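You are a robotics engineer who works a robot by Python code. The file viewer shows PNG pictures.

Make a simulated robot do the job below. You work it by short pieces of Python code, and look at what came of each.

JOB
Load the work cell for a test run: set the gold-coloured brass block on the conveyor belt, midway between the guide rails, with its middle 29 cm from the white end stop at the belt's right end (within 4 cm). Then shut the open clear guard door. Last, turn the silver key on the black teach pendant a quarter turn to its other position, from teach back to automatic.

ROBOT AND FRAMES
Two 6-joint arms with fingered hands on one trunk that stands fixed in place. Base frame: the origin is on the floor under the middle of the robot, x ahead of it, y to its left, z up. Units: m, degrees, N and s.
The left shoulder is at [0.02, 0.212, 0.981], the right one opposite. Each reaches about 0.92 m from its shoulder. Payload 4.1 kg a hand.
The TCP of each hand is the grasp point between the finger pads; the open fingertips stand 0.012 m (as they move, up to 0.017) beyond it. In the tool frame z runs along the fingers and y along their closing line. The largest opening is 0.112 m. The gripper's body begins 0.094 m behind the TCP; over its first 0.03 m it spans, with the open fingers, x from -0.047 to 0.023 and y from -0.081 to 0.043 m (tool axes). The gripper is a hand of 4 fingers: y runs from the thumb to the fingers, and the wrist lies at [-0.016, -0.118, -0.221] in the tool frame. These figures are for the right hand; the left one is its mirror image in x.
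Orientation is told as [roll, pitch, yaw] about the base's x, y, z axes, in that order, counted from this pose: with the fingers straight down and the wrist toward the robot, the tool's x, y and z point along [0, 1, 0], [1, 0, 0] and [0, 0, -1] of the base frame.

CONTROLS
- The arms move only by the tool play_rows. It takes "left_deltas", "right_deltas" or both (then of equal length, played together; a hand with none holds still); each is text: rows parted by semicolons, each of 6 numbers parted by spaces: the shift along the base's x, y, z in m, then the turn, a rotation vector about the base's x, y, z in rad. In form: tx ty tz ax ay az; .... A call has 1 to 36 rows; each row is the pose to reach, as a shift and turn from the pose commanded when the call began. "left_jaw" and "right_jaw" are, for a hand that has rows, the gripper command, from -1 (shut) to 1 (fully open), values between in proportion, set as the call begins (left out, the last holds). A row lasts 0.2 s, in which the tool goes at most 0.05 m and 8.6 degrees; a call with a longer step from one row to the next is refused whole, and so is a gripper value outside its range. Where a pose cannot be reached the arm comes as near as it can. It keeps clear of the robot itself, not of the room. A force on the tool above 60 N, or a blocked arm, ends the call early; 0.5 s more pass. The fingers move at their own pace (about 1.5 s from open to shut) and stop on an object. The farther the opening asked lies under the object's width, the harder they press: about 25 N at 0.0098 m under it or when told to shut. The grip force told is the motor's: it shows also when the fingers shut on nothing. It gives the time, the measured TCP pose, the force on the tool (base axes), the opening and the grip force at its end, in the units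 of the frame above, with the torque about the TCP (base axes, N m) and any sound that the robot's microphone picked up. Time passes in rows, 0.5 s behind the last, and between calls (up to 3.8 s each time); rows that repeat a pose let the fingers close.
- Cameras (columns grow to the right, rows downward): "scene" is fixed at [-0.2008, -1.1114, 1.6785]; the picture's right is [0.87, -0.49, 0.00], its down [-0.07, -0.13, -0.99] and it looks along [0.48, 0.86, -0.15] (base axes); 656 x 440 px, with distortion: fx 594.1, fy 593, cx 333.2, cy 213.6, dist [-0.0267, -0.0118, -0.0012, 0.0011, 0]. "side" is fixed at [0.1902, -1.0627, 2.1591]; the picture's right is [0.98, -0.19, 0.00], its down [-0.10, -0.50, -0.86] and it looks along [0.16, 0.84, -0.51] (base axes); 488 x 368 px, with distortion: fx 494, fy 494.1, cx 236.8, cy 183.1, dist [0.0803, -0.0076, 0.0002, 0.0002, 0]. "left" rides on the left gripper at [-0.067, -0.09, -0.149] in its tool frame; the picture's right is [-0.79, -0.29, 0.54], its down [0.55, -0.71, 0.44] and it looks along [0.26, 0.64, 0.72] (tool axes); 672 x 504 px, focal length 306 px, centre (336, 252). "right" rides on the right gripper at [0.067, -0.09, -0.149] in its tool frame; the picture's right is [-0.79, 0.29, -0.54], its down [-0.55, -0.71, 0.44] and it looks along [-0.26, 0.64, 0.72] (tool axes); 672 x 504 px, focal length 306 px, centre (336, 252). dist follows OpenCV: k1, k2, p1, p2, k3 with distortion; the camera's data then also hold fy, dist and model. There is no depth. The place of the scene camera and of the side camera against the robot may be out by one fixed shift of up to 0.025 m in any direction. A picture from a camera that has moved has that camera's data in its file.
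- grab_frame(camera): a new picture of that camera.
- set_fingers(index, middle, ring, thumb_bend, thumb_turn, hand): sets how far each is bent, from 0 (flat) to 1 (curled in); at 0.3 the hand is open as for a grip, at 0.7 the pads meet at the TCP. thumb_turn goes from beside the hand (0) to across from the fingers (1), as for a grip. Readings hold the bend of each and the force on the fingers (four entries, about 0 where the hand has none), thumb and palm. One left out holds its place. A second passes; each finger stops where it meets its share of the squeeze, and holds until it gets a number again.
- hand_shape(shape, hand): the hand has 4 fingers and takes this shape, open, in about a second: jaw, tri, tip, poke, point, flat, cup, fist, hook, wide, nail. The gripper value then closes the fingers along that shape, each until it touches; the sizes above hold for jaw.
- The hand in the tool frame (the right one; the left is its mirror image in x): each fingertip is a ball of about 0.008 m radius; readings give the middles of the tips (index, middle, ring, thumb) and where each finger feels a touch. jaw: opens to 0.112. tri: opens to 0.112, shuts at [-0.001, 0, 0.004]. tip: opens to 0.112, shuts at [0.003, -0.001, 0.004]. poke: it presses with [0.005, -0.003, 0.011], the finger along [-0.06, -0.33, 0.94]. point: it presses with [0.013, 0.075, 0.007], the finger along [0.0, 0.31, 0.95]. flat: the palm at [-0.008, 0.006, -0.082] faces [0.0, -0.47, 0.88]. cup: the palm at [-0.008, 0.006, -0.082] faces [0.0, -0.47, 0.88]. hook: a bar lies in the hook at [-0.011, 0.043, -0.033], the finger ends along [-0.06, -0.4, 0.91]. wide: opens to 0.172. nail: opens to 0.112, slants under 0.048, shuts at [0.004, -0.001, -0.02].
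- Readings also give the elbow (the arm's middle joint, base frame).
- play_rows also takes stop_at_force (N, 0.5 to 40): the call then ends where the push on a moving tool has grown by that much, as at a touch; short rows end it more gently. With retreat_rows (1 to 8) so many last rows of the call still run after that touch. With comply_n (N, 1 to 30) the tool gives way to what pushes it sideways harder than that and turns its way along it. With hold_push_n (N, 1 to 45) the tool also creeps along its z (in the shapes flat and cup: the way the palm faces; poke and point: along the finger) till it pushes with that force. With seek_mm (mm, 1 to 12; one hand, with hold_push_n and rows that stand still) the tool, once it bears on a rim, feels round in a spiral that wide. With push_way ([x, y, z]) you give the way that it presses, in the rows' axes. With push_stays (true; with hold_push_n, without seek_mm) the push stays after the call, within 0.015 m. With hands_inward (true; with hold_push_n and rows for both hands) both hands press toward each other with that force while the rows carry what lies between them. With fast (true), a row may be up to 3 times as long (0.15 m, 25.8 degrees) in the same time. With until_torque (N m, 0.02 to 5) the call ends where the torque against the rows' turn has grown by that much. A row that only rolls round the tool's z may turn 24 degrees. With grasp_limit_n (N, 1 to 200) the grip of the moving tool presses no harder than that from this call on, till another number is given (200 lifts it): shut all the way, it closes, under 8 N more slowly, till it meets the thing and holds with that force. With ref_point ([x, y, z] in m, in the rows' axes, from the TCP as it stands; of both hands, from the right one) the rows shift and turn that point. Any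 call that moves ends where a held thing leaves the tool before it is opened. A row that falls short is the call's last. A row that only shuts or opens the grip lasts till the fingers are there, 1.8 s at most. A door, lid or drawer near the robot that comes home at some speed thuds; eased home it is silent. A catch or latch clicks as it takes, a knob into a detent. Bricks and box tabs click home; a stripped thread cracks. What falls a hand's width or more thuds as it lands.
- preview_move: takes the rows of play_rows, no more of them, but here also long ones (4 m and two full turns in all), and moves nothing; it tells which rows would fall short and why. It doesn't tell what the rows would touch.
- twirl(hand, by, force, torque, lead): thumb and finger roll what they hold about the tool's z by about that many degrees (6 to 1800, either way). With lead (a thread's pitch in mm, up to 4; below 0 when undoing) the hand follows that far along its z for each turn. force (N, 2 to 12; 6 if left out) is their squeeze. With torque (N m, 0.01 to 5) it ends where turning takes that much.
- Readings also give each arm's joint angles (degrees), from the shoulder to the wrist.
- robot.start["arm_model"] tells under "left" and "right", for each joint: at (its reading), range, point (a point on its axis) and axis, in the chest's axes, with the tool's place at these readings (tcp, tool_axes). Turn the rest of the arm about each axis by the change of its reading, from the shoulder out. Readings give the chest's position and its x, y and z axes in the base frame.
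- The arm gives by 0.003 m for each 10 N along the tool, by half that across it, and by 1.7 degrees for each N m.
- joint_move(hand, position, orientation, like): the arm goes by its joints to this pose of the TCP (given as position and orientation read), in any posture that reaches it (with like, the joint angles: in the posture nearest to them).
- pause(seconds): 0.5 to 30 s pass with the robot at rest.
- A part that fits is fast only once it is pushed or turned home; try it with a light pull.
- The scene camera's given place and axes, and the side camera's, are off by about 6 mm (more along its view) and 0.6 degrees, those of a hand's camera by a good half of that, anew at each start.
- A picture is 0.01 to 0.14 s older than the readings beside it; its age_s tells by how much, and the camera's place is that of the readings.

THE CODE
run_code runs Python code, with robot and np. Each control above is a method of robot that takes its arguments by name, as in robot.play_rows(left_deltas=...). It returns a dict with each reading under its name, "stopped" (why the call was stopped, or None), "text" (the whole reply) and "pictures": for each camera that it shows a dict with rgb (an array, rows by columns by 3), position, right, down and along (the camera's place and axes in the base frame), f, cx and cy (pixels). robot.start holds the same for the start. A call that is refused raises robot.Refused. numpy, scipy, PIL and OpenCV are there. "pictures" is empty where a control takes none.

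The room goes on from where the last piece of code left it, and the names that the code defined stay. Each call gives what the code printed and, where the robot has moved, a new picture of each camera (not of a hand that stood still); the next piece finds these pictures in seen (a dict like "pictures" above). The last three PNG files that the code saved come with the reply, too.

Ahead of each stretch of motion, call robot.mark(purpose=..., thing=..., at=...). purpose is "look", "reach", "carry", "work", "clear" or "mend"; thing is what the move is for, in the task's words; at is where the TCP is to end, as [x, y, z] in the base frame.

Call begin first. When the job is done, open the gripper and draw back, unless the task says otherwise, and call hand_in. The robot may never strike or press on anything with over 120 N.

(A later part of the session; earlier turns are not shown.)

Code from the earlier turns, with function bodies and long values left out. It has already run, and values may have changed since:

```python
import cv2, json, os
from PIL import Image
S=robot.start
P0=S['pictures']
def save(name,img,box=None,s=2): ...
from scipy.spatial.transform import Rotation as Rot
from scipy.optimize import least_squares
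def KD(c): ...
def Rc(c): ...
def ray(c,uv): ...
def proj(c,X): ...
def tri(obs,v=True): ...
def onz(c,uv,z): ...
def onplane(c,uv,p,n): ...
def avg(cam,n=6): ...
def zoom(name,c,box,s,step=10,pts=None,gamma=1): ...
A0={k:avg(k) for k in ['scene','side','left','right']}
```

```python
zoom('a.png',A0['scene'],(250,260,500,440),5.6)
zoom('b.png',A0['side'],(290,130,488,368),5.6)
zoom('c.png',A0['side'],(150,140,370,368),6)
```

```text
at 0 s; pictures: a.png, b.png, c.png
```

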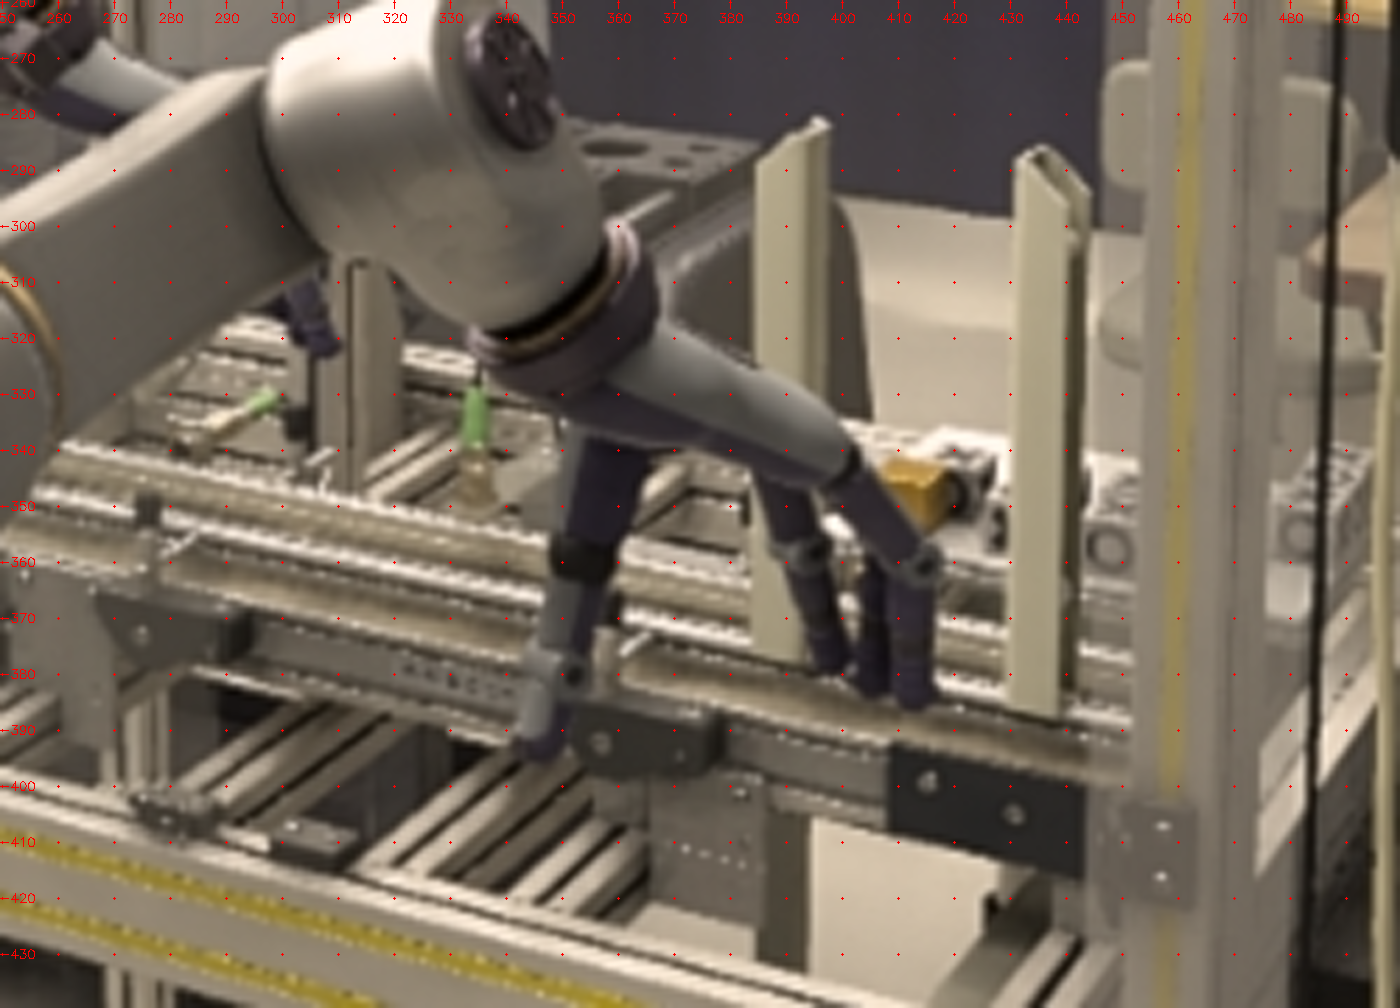

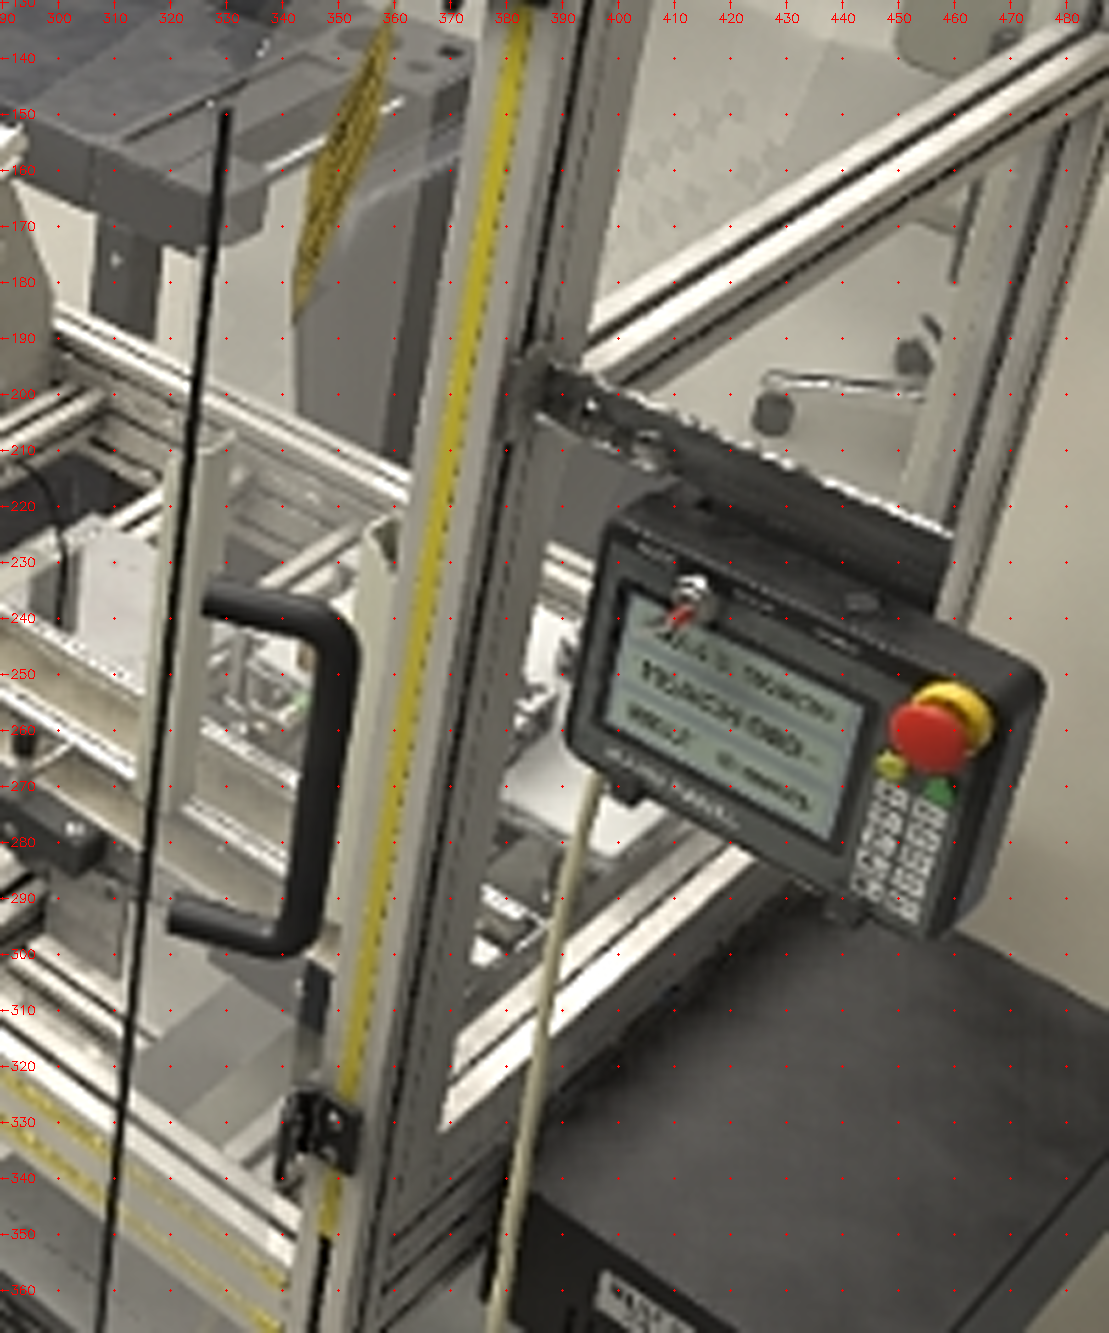

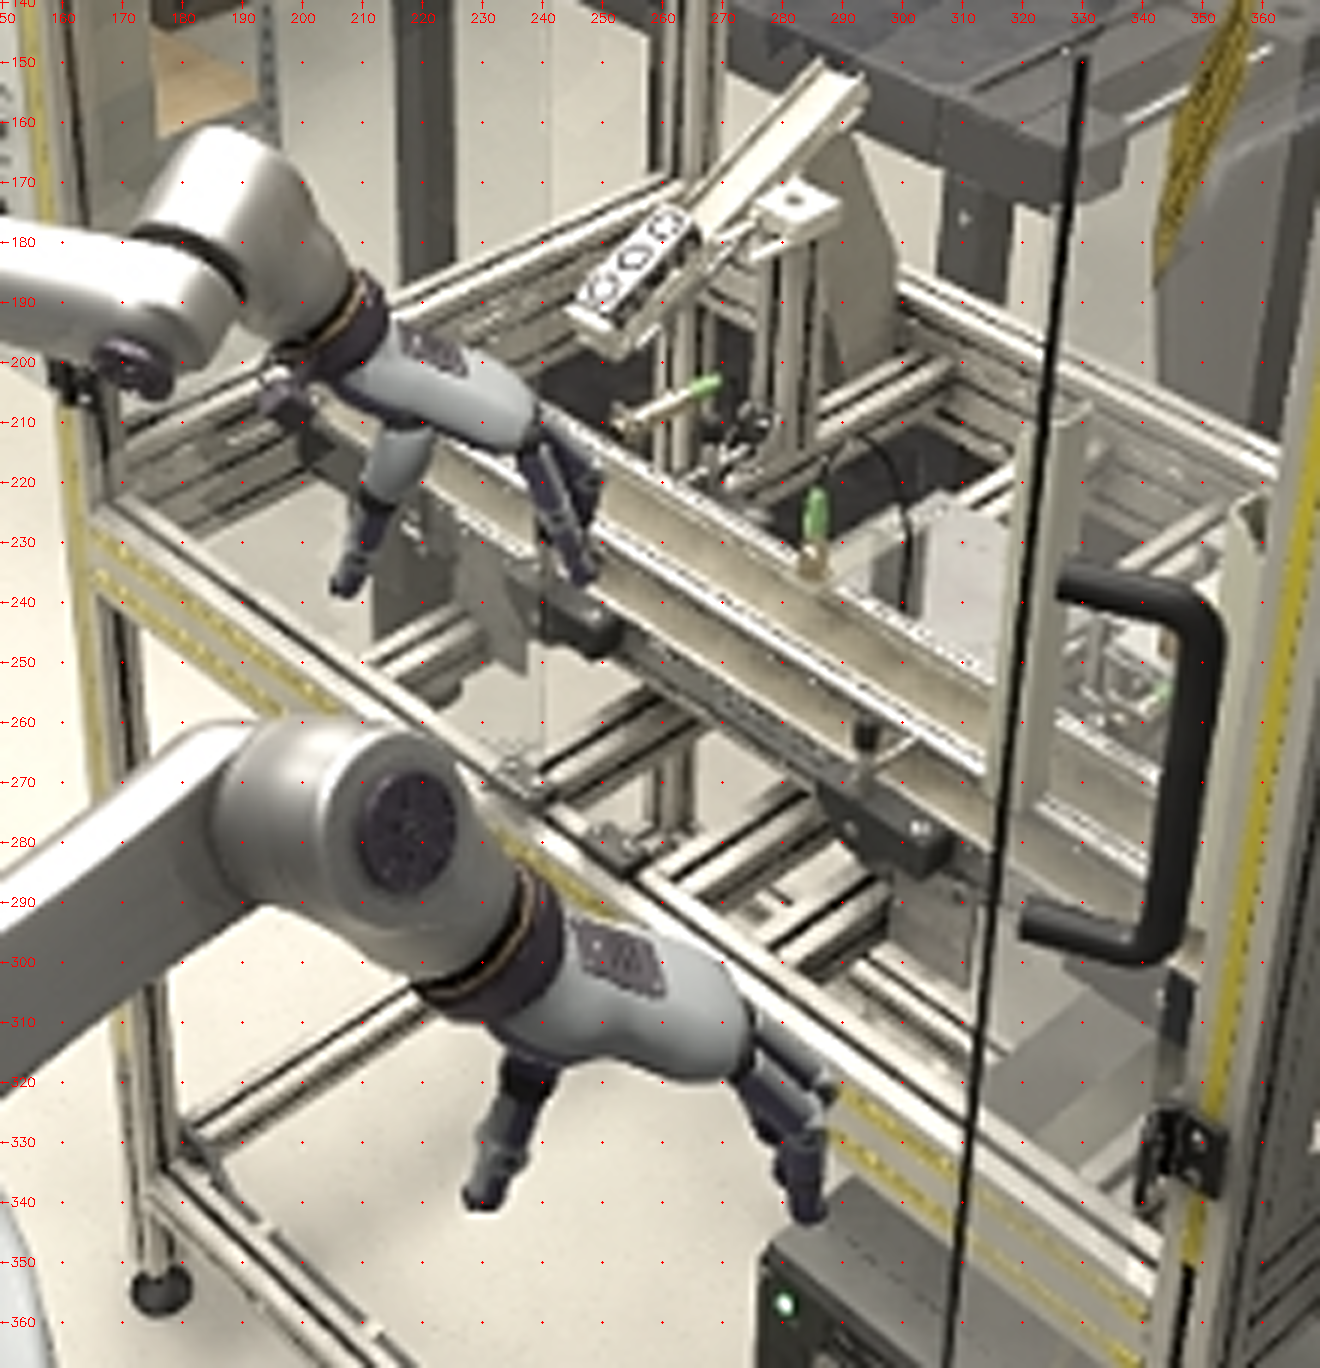

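```python
R0=np.array([[0,1,0],[1,0,0],[0,0,-1.]]).T
def Rtool(o): return Rot.from_euler('xyz',o,degrees=True).as_matrix()@R0
def tips(r,h): return np.array(r[h+'_position'])+np.array(r[h+'_fingertips'])@Rtool(r[h+'_orientation']).T
for k in A0: A0[k]['name']=k
CORR={k:np.zeros(6) for k in A0}; SH=np.zeros(3)
def cc(c,corr=None,sh=None):
    corr=CORR if corr is None else corr; sh=SH if sh is None else sh
    n=c['name'];R=Rc(c);d=dict(c)
    R2=Rot.from_rotvec(corr[n][3:]).as_matrix()@R
    d['position']=np.array(c['position'])+R.T@corr[n][:3]+(sh if n in('scene','side') else 0)
    d['right'],d['down'],d['along']=R2
    return d
FE={};KN=[]
L,Rr,Sc,Sd=A0['left'],A0['right'],A0['scene'],A0['side']
FE['s1']=[(L,(395.5,170)),(Rr,(156.3,81)),(Sc,(415.3,399))]
FE['s2']=[(L,(408.7,152.7)),(Rr,(185,94)),(Sc,(430.7,404.8))]
FE['s3']=[(L,(421.2,134)),(Rr,(212.6,105))]
FE['bt']=[(L,(360.5,223.5)),(Rr,(55,39.5)),(Sd,(303,277.5))]
FE['bf']=[(L,(359.5,252)),(Rr,(11.5,45)),(Sc,(356.7,392)),(Sd,(291.5,277.7))]
FE['led']=[(L,(421.2,336.8)),(Rr,(26,210.4)),(Sd,(280.4,356.8))]
FE['rs']=[(L,(361.5,167)),(Rr,(140,34.8))]
FE['green1']=[(Sc,(334.5,334)),(Sd,(285.6,225))]
FE['green2']=[(Sc,(297,331)),(Sd,(267.3,204))]
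FE['estop']=[(Sc,(573,244.8)),(Sd,(455,261.5))]
FE['yel']=[(Sc,(565,260)),(Sd,(448.7,266.3))]
FE['grn']=[(Sc,(575,261)),(Sd,(457,271.3))]
FE['scrTL']=[(Sc,(506.6,245.5)),(Sd,(402.3,235))]
FE['scrBR']=[(Sc,(555.5,283)),(Sd,(437.5,279.8))]
FE['scrTR']=[(Sc,(557.7,249.7)),(Sd,(444,255.7))]
FE['scrBL']=[(Sc,(505.4,277.5)),(Sd,(397.6,258.5))]
FE['hTop']=[(Sc,(489,151)),(Sd,(326,236.7))]
FE['hBot']=[(Sc,(487,233)),(Sd,(319.7,293.5))]
FE['doorTop']=[(Sc,(496,22)),(Sd,(329.7,149))]
tr=tips(S,'right');tl=tips(S,'left')
KN=[(Sc,(346,392.5),tr[3]),(Sd,(230.3,338.8),tr[3]),(Sc,(412.7,383),tr[2]),(Sd,(284.3,340.7),tr[2]),(Sd,(207,236.7),tl[3]),(Sc,(398,377),tr[0]),(Sc,(405.5,381),tr[1]),(Sd,(246.5,234.5),tl[0])]
def BA(v=True):
    global CORR,SH
    names=list(FE);cams=['scene','side','left','right']
    X0=[tri([(cc(c),np.array(uv)) for c,uv in FE[n]],False) for n in names]
    x0=np.concatenate([np.concatenate([CORR[k] for k in cams]),SH,np.ravel(X0)])
    def f(x,det=False):
        co={k:x[6*i:6*i+6] for i,k in enumerate(cams)};sh=x[24:27];X=x[27:].reshape(-1,3)
        r=[];cache={}
        def C(c):
            if id(c) not in cache: cache[id(c)]=cc(c,co,sh)
            return cache[id(c)]
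        for k in cams:
            s=(1 if k in('scene','side') else .55)
            r+=list(co[k][:3]/(s*np.array([.004,.004,.008])))+list(co[k][3:]/(s*np.radians(.45)))
        r+=list(sh/.012)
        for n,Xi in zip(names,X):
            e=np.concatenate([proj(C(c),Xi)[0]-uv for c,uv in FE[n]]);r+=list(e/.6)
            if det: print(n,Xi,np.round(e,1))
        for c,uv,Xi in KN:
            e=proj(C(c),Xi)[0]-uv;r+=list(e/1.)
            if det: print('known',c['name'],np.round(e,1))
        return np.array(r)
    s=least_squares(f,x0,loss='soft_l1',f_scale=2,x_scale=.01)
    CORR={k:s.x[6*i:6*i+6] for i,k in enumerate(cams)};SH=s.x[24:27]
    if v: f(s.x,True);print(CORR,SH)
    return dict(zip(names,s.x[27:].reshape(-1,3)))
PT=BA()
def T(*obs): return tri([(cc(c),np.array(uv)) for c,uv in obs])
print('block top');T((L,(278.5,171.5)),(Sc,(413,343.5)))
print('stop');T((L,(388,112)),(Rr,(224,61)))
print('key');T((Sc,(520.5,240.5)),(Sd,(413,235.5)))
```

```text
s1 [0.747  0.1206 0.9252] [ 0.1  0.1  0.1 -0.2 -0.1  0.2]
s2 [0.7704 0.0823 0.9195] [-0.1  0.1  0.2  0.1 -0.1 -0.1]
s3 [0.795  0.0424 0.9169] [ 0.  0.  0. -0.]
bt [0.6752 0.2234 0.9383] [ 0.1 -0.2 -0.2  0.   0.5  0.1]
bf [0.6401 0.2531 0.9168] [ 0.  -0.1 -0.1 -0.1  0.2  0.1 -0.1  0.1]
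led [0.6403 0.3242 0.4133] [-0.1  0.3  0.2  0.2  0.  -0.4]
rs [0.7672 0.1677 0.9643] [-0.1 -0.1 -0.1  0.1]
green1 [0.6577 0.4142 1.0375] [-0.1 -0.   0.1  0. ]
green2 [0.651  0.6671 0.9699] [-0.2 -0.1  0.2  0.1]
estop [ 0.8246 -0.3022  1.4265] [ 0.1  0.1 -0.1 -0.1]
yel [ 0.8352 -0.2753  1.3877] [-0.1 -0.   0.1  0.1]
grn [ 0.8435 -0.2945  1.3882] [ 0.  0. -0. -0.]
scrTL [ 0.7723 -0.1676  1.4068] [ 0.1  0.1 -0.1 -0.1]
scrBR [ 0.8276 -0.2604  1.3344] [-0. -0.  0.  0.]
scrTR [ 0.8275 -0.261   1.4085] [-0.1 -0.1  0.1  0.1]
scrBL [ 0.7721 -0.1686  1.3332] [ 0.2  0.1 -0.2 -0.2]
hTop [ 0.4629 -0.4221  1.6342] [-0.1 -0.1  0.1  0.1]
hBot [ 0.4623 -0.4244  1.505 ] [-0.2 -0.1  0.2  0.2]
doorTop [ 0.4389 -0.4532  1.8219] [ 0.2  0.1 -0.2 -0.1]
known scene [ 0.1 -0.1]
known side [-0.3 -0.4]
known scene [-0.1  0.1]
known side [-0.9 -0.1]
known side [-0.2  0.2]
known scene [ 0.5 -0.4]
known scene [0.3 0.2]
known side [-0.4  0.7]
{'scene': array([ 0.0019, -0.001 ,  0.0035, -0.0009, -0.0021, -0.0037]), 'side': array([-0.0027,  0.0014,  0.0003,  0.0045,  0.0001,  0.0003]), 'left': array([-0.0002, -0.0003, -0.0011,  0.0015,  0.0008, -0.0013]), 'right': array([-0.0003,  0.0007, -0.0033,  0.0003, -0.0021,  0.0043])} [-0.0045 -0.0019 -0.0038]
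block top
[0.8877 0.3189 0.9959] res [ 0.2  0.2  0.2 -0.5]
stop
[0.851  0.0687 0.9672] res [-0.7 -0.8 -0.6  0.8]
key
[ 0.7846 -0.1944  1.4221] res [-0.5 -0.2  0.4  0.4]
at 0 s; pictures: none, as the robot has not moved
```

```python
print('hinge low R');T((Sc,(457,411)),(Sd,(349.5,331.5)),(L,(499,74)))
print('hinge up R');T((Sc,(461,121)),(Sd,(384,121)))
print('hinge up L');T((Sc,(149,126)),(Sd,(146,39)))
print('hinge low L');T((Sc,(159,344)),(Sd,(161.5,204)))
print('L handle top');T((Sc,(271,143)),(Sd,(230.5,84)))
print('L handle bot');T((Sc,(271,192)),(Sd,(230.7,124)))
print('post1 top');T((Sc,(395.7,281)),(Sd,(329,207)),(L,(231,53)))
print('post2 top');T((Sc,(434,286)),(Sd,(358,223)))
print('post1 bottom');T((L,(355.5,191.5)),(Rr,(100,28)))
print('post2 bottom');T((L,(394,129)),(Rr,(199,69)),(Sc,(438.5,387.5)))
print('door bottom corner');print(onplane(cc(Rr),(357,421),PT['doorTop'],np.array([0.5,0.86,0])))
print('red1');T((Sc,(271,75)),(Sd,(234,22)))
print('red2');T((Sc,(299,74)),(Sd,(256,27.5)))
zoom('a.png',A0['scene'],(130,10,540,230),3.4,step=20)
zoom('b.png',A0['left'],(400,0,672,340),4,step=20)
zoom('c.png',A0['left'],(80,300,420,504),4,step=20)
```

```text
hinge low R
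[ 0.7207 -0.0787  0.9825] res [-0.3  0.8 -0.3  0.  -0.4 -0.5]
hinge up R
[ 0.72   -0.0714  1.68  ] res [ 2.2  1.3 -2.  -1.7]
hinge up L
[0.2028 0.7581 1.6746] res [-0.2 -0.1  0.2  0.2]
hinge low L
[0.1979 0.74   0.9819] res [ 0.4  0.3 -0.6 -0.4]
L handle top
[0.4407 0.3756 1.6277] res [-0.3 -0.2  0.3  0.2]
L handle bot
[0.4398 0.3778 1.494 ] res [ 0.  0. -0. -0.]
post1 top
[0.7368 0.2072 1.2408] res [-0.3  0.8  0.2  1.6 -0.8 -0.2]
post2 top
[0.7952 0.1103 1.2437] res [ 0.1  0.  -0.1 -0.1]
post1 bottom
[0.7275 0.2004 0.9599] res [-0.1 -0.2 -0.1  0.2]
post2 bottom
[0.7952 0.081  0.9638] res [ 0.5  0.6  0.4 -0.6 -0.   0.1]
door bottom corner
[ 0.4356 -0.4513  0.8767]
red1
[0.4537 0.3939 1.8082] res [ 0.3  0.2 -0.3 -0.2]
red2
[0.5033 0.3238 1.8073] res [ 0.3  0.2 -0.4 -0.3]
at 0 s; pictures: a.png, b.png, c.png
```

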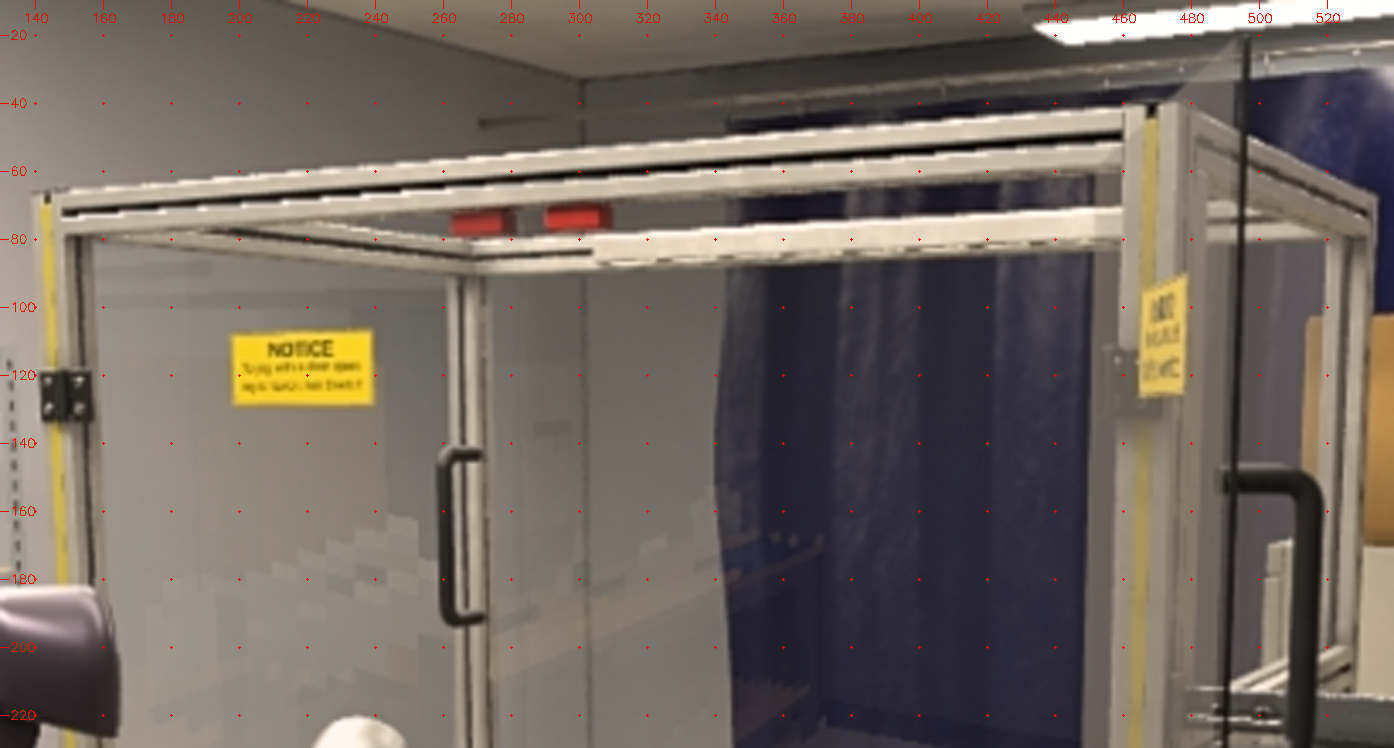

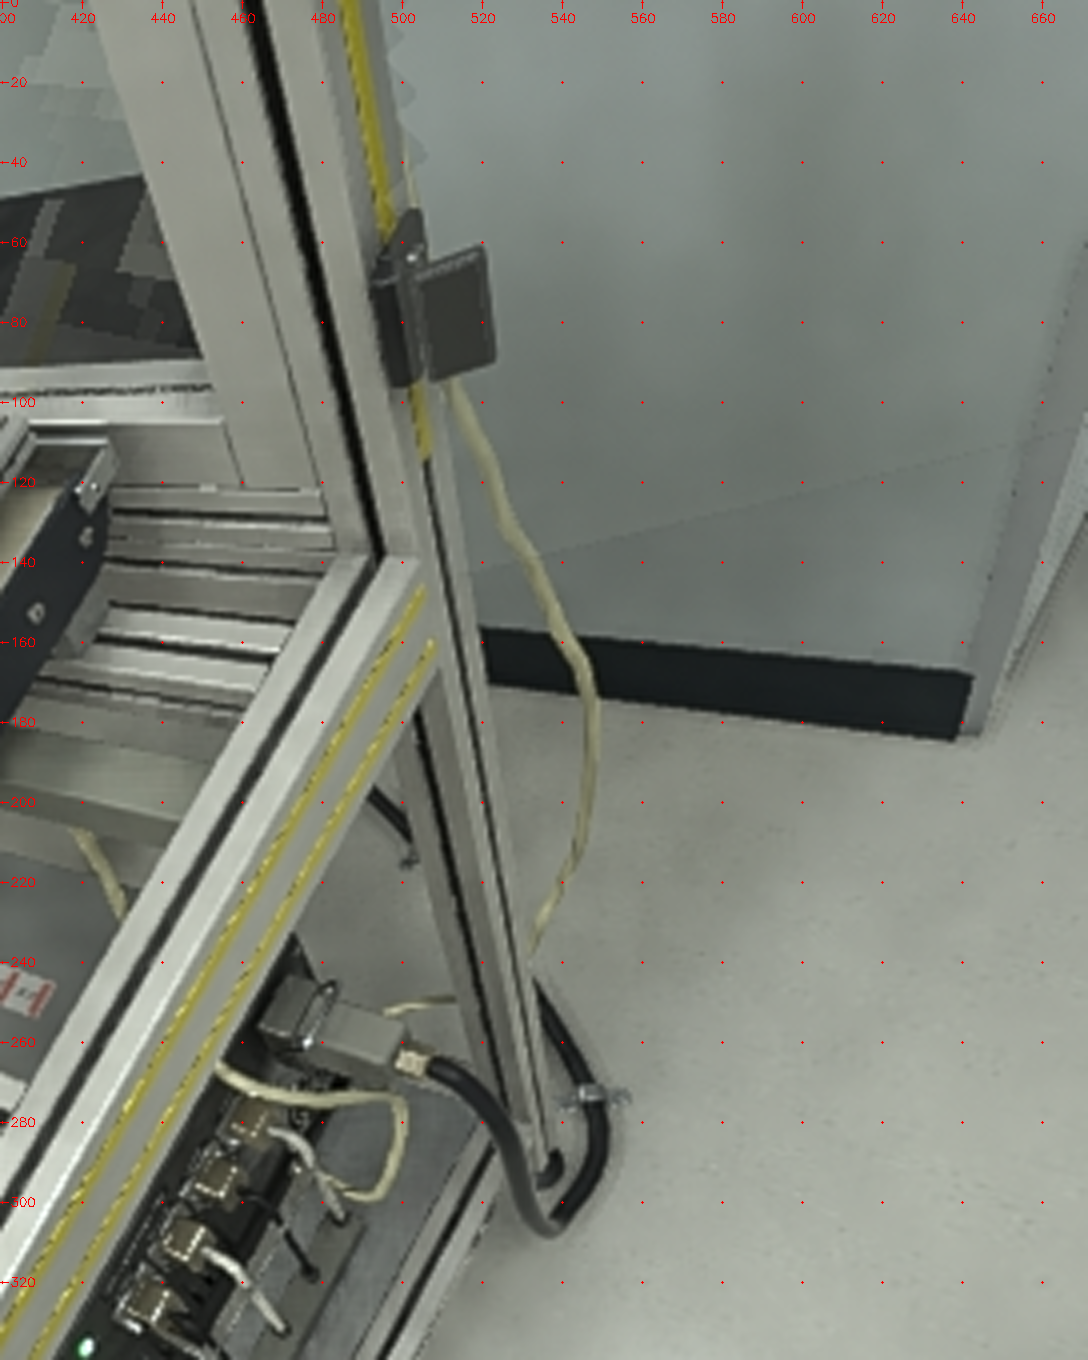

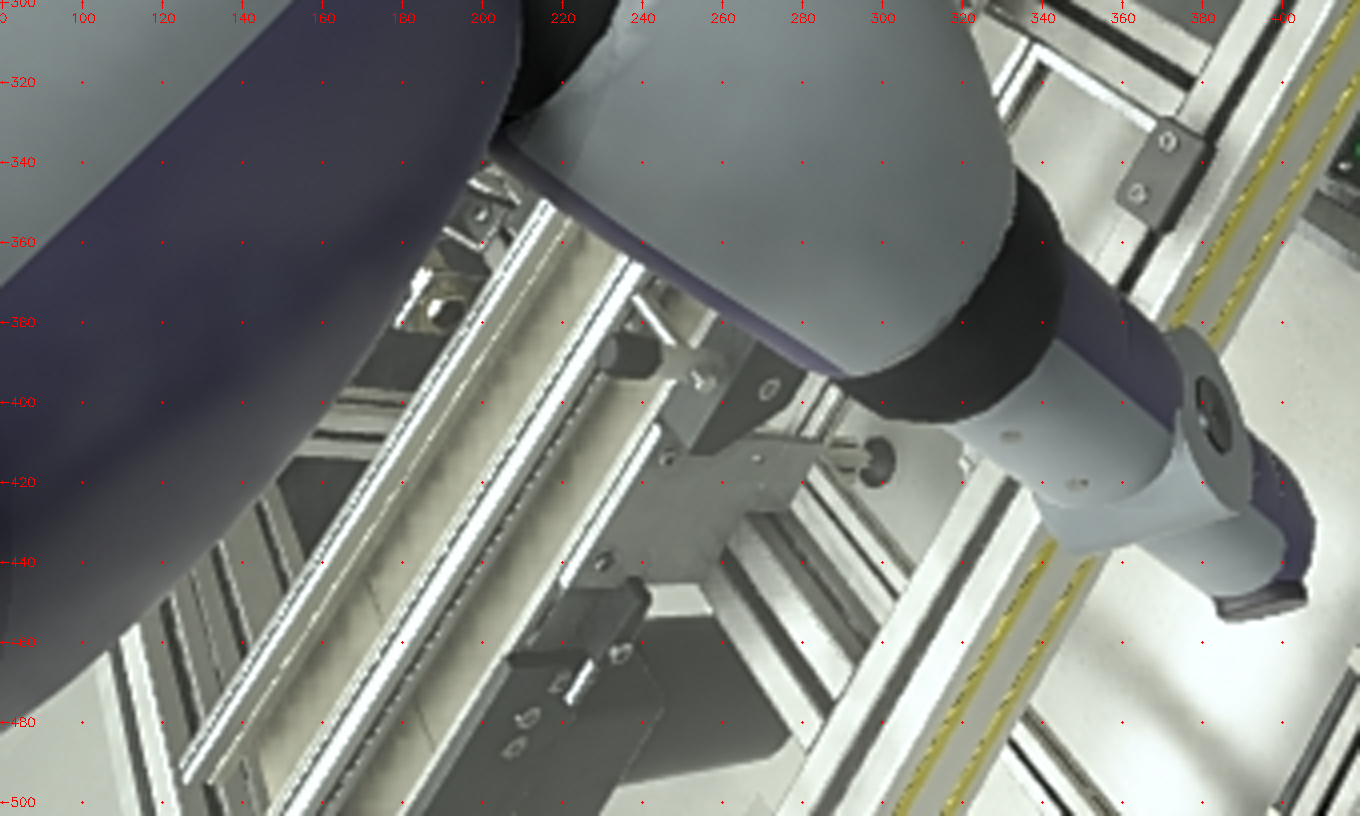

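```python
zoom('a.png',L,(255,140,325,205),18,step=5)
zoom('b.png',Sc,(395,325,445,370),22,step=5)
AM=S['arm_model'];CH=np.array(S['chest position'])
def fk(h,q):
    m=AM[h];R=np.eye(3);t=np.zeros(3);pts=[];axs=[];fr=[]
    for i in range(7):
        p=np.array(m['point'][i])+CH;a=np.array(m['axis'][i])
        pts.append(R@p+t);axs.append(R@a)
        if i!=2:
            a=a/np.linalg.norm(a);Ri=Rot.from_rotvec(a*np.radians(q[i]-m['at'][i])).as_matrix()
            t=t+R@(p-Ri@p);R=R@Ri
        fr.append((R.copy(),t.copy()))
    p0=np.array(S[h+'_position']);Rt0=Rtool(S[h+'_orientation'])
    return R@p0+t,R@Rt0,np.array(pts),np.array(axs),fr
IDX=[0,1,3,4,5,6]
def ik(h,p,R,q0):
    rg=np.array(AM[h]['range'])[IDX]
    def f(x):
        q=np.zeros(7);q[IDX]=x;a,b=fk(h,q)[:2]
        return np.r_[(a-p),0.2*Rot.from_matrix(b@R.T).as_rotvec()]
    s=least_squares(f,np.clip(np.array(q0)[IDX],rg[:,0]+.01,rg[:,1]-.01),bounds=(rg[:,0],rg[:,1]),xtol=1e-6,ftol=1e-8)
    q=np.zeros(7);q[IDX]=s.x;return q,np.linalg.norm(s.fun)
pl=fk('left',AM['left']['at'])[2];pr=fk('right',AM['right']['at'])[2]
zoom('c.png',cc(Sd),(40,150,310,368),5,step=20,pts=np.r_[pl,pr,tl,tr])
```

```text
at 0 s; pictures: a.png, b.png, c.png
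```

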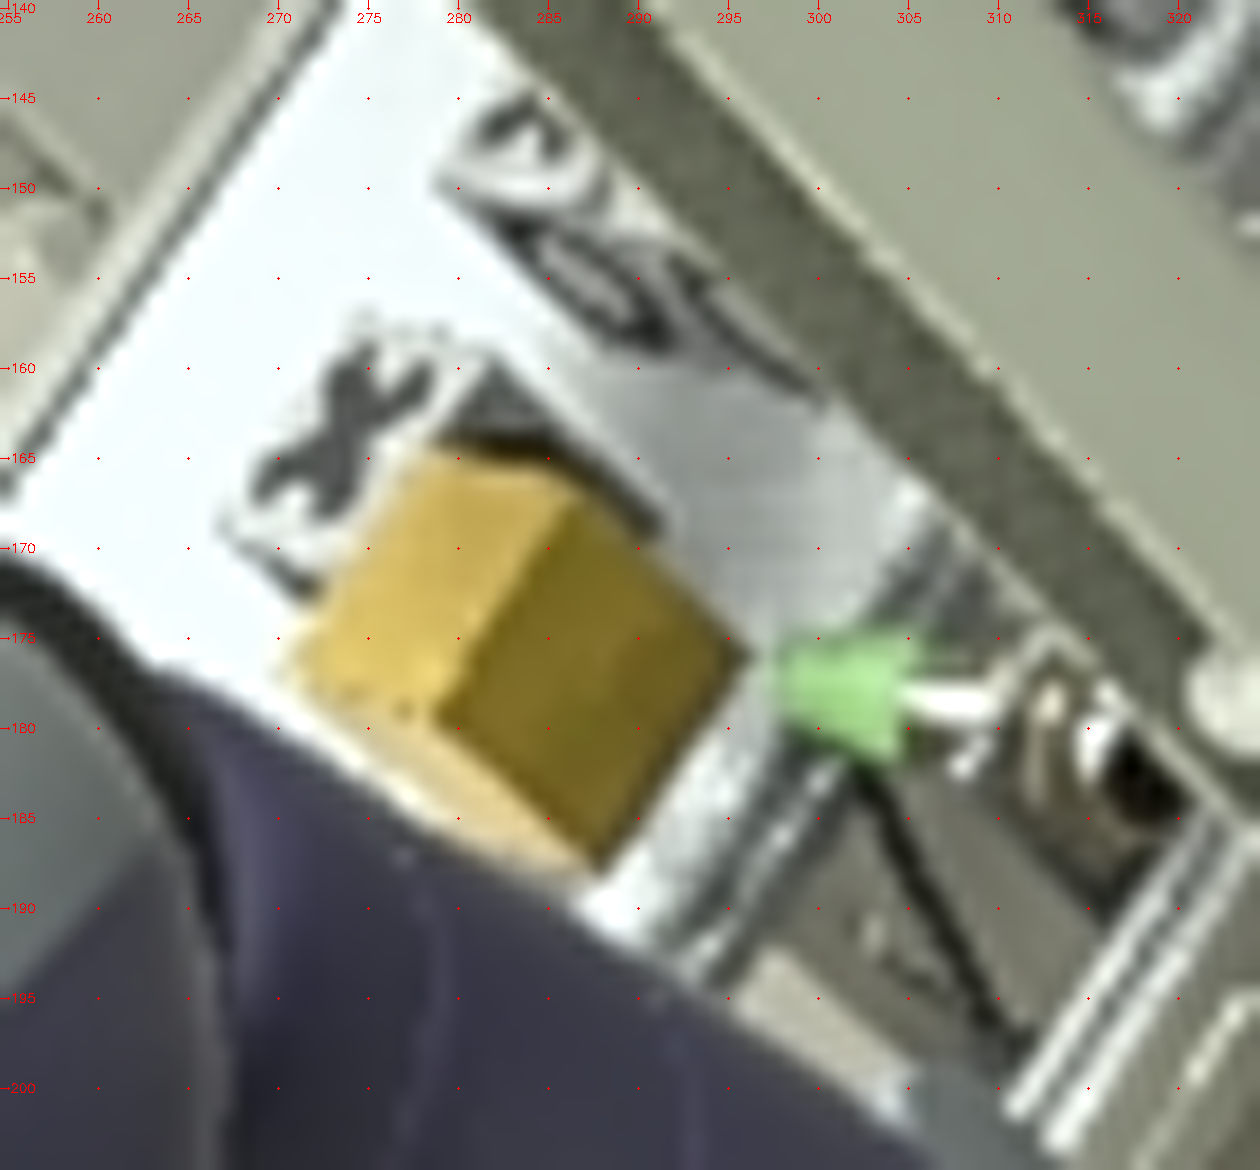

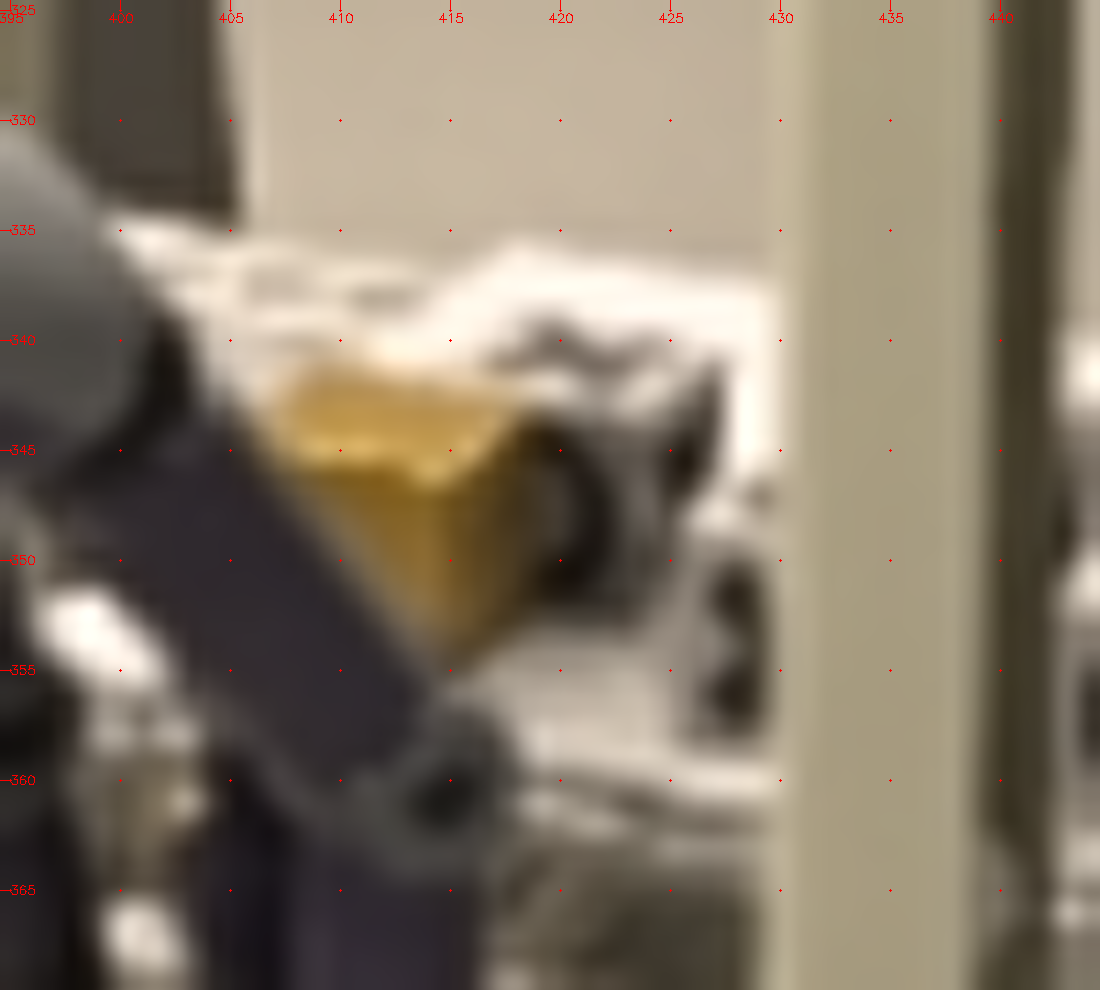

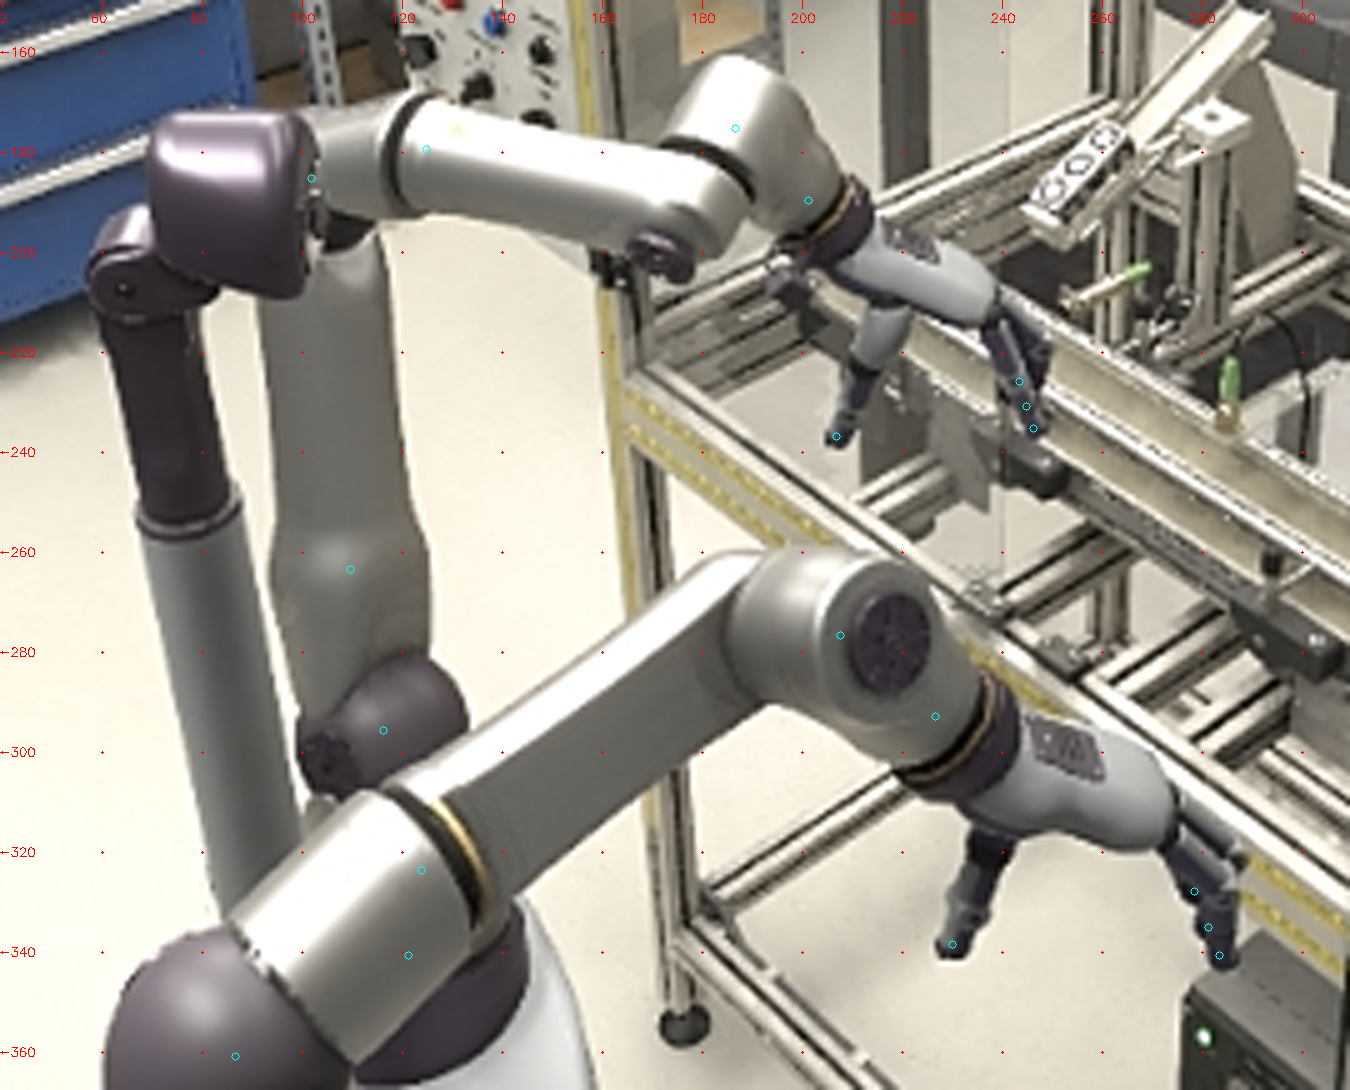

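```python
TH=np.radians(32.3);H0=np.array([0.718,-0.08,0])
RC=Rot.from_rotvec([0,0,TH]).as_matrix()
toC=lambda X:(np.array(X)-H0)@RC
toB=lambda X:np.array(X)@RC.T+H0
def boxpts(x):
    c=x[:3];R=Rot.from_rotvec([0,0,x[3]]).as_matrix();w=x[4:7]
    return lambda i,j,k:c+R@(np.array([i,j,k])*w/2)
obs=[(L,(270.3,176.3),(1,1,1)),(L,(278,164.7),(1,-1,1)),(L,(286.5,166.5),(-1,-1,1)),(L,(278.7,179.7),(-1,1,1)),(L,(296.3,176),(-1,-1,-1)),(L,(287.8,188.5),(-1,1,-1)),
(Sc,(414.5,346),(-1,-1,1)),(Sc,(418.8,342.5),(1,-1,1)),(Sc,(408.7,341.2),(1,1,1)),(Sc,(415,355.5),(-1,-1,-1))]
r=least_squares(lambda x:np.concatenate([proj(cc(c),boxpts(x)(*k))[0]-uv for c,uv,k in obs]),[.887,.319,.98,TH,.03,.03,.03])
print(r.x,np.degrees(r.x[3]),np.round(r.fun,1),toC(r.x[:3]))
zt=r.x[2]+r.x[6]/2;zb=zt-r.x[6]
for n,uv,z in [('X cube BL',(266.7,169),zt),('X BR',(274.5,157.5),zt),('X FR',(282,159.3),zt),('O cube BL',(278.7,150),zt),('plate front',(291,192),zb),('plate front R',(350,101),zb),('plate back',(255,165),zb),('plate back',(272,140),zb)]:
    print(n,toC(onz(cc(L),uv,z)))
for k in PT: print(k,toC(PT[k]))
def ortho(c,z,d=(-.05,.55),s=(-.05,.75),res=.0006):
    dd=np.arange(d[1],d[0],-res);ss=np.arange(s[1],s[0],-res)
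    G=np.stack(np.meshgrid(dd,ss,indexing='ij'),-1).reshape(-1,2)
    X=toB(np.c_[G,np.full(len(G),z)]);c2=cc(c);K,D=KD(c2);Y=(X-c2['position'])@Rc(c2).T
    xy=Y[:,:2]/np.maximum(Y[:,2:],1e-4);r2=(xy**2).sum(1,keepdims=True);xy=xy*(1+D[0]*r2+D[1]*r2**2)
    uv=(xy*[K[0,0],K[1,1]]+K[:2,2]).reshape(len(dd),len(ss),2).astype(np.float32)
    im=cv2.remap(c['rgb'],uv[...,0],uv[...,1],cv2.INTER_CUBIC).copy()
    st=.05 if res>.0003 else .01
    for a in np.arange(np.ceil(d[0]/st)*st,d[1],st):
        y=int((d[1]-a)/res);cv2.putText(im,'%.2f'%a,(2,y+4),0,.42,(255,0,0),1)
        for b in np.arange(np.ceil(s[0]/st)*st,s[1],st):
            cv2.circle(im,(int((s[1]-b)/res),y),2 if res>.0003 else 1,(255,0,0),-1)
    for b in np.arange(np.ceil(s[0]/st)*st,s[1],st): cv2.putText(im,'%.2f'%b,(int((s[1]-b)/res)-15,12),0,.42,(255,0,0),1)
    return im
Image.fromarray(ortho(L,.964)).save('a.png')
Image.fromarray(ortho(Rr,.964)).save('b.png')
Image.fromarray(ortho(Sd,.964)).save('c.png')
```

```text
[0.8833 0.3185 0.9822 0.5431 0.0332 0.0327 0.0317] 31.114735758362368 [ 0.1  0.8  0.6  0.3  0.4  0.5 -0.3 -0.1  0.1  0.2  0.4 -0.2  0.6 -0.7  0.2 -0.6  0.6 -1.1 -0.1 -0.5] [0.3527 0.2486 0.9822]
X cube BL [0.4034 0.2477 0.998 ]
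X BR [0.4029 0.2155 0.998 ]
X FR [0.3705 0.2166 0.998 ]
O cube BL [0.406  0.1946 0.998 ]
plate front [0.3198 0.2715 0.9663]
plate front R [0.3195 0.0235 0.9663]
plate back [0.5274 0.2286 0.9663]
plate back [0.5267 0.1468 0.9663]
s1 [0.1317 0.154  0.9252]
s2 [0.131  0.1092 0.9195]
s3 [0.1305 0.0623 0.9169]
bt [0.126  0.2793 0.9383]
bf [0.1122 0.3232 0.9168]
led [0.1503 0.3832 0.4133]
rs [0.174  0.183  0.9643]
green1 [0.2131 0.4499 1.0375]
green2 [0.3425 0.6673 0.9699]
estop [-0.0286 -0.2448  1.4265]
yel [-0.0053 -0.2277  1.3877]
grn [-0.0085 -0.2484  1.3882]
scrTL [-0.0009 -0.1031  1.4068]
scrBR [-0.0037 -0.211   1.3344]
scrTR [-0.0042 -0.2115  1.4085]
scrBL [-0.0017 -0.1038  1.3332]
hTop [-0.3984 -0.1529  1.6342]
hBot [-0.4001 -0.1545  1.505 ]
doorTop [-0.4353 -0.1663  1.8219]
at 0 s; pictures: a.png, b.png, c.png
```

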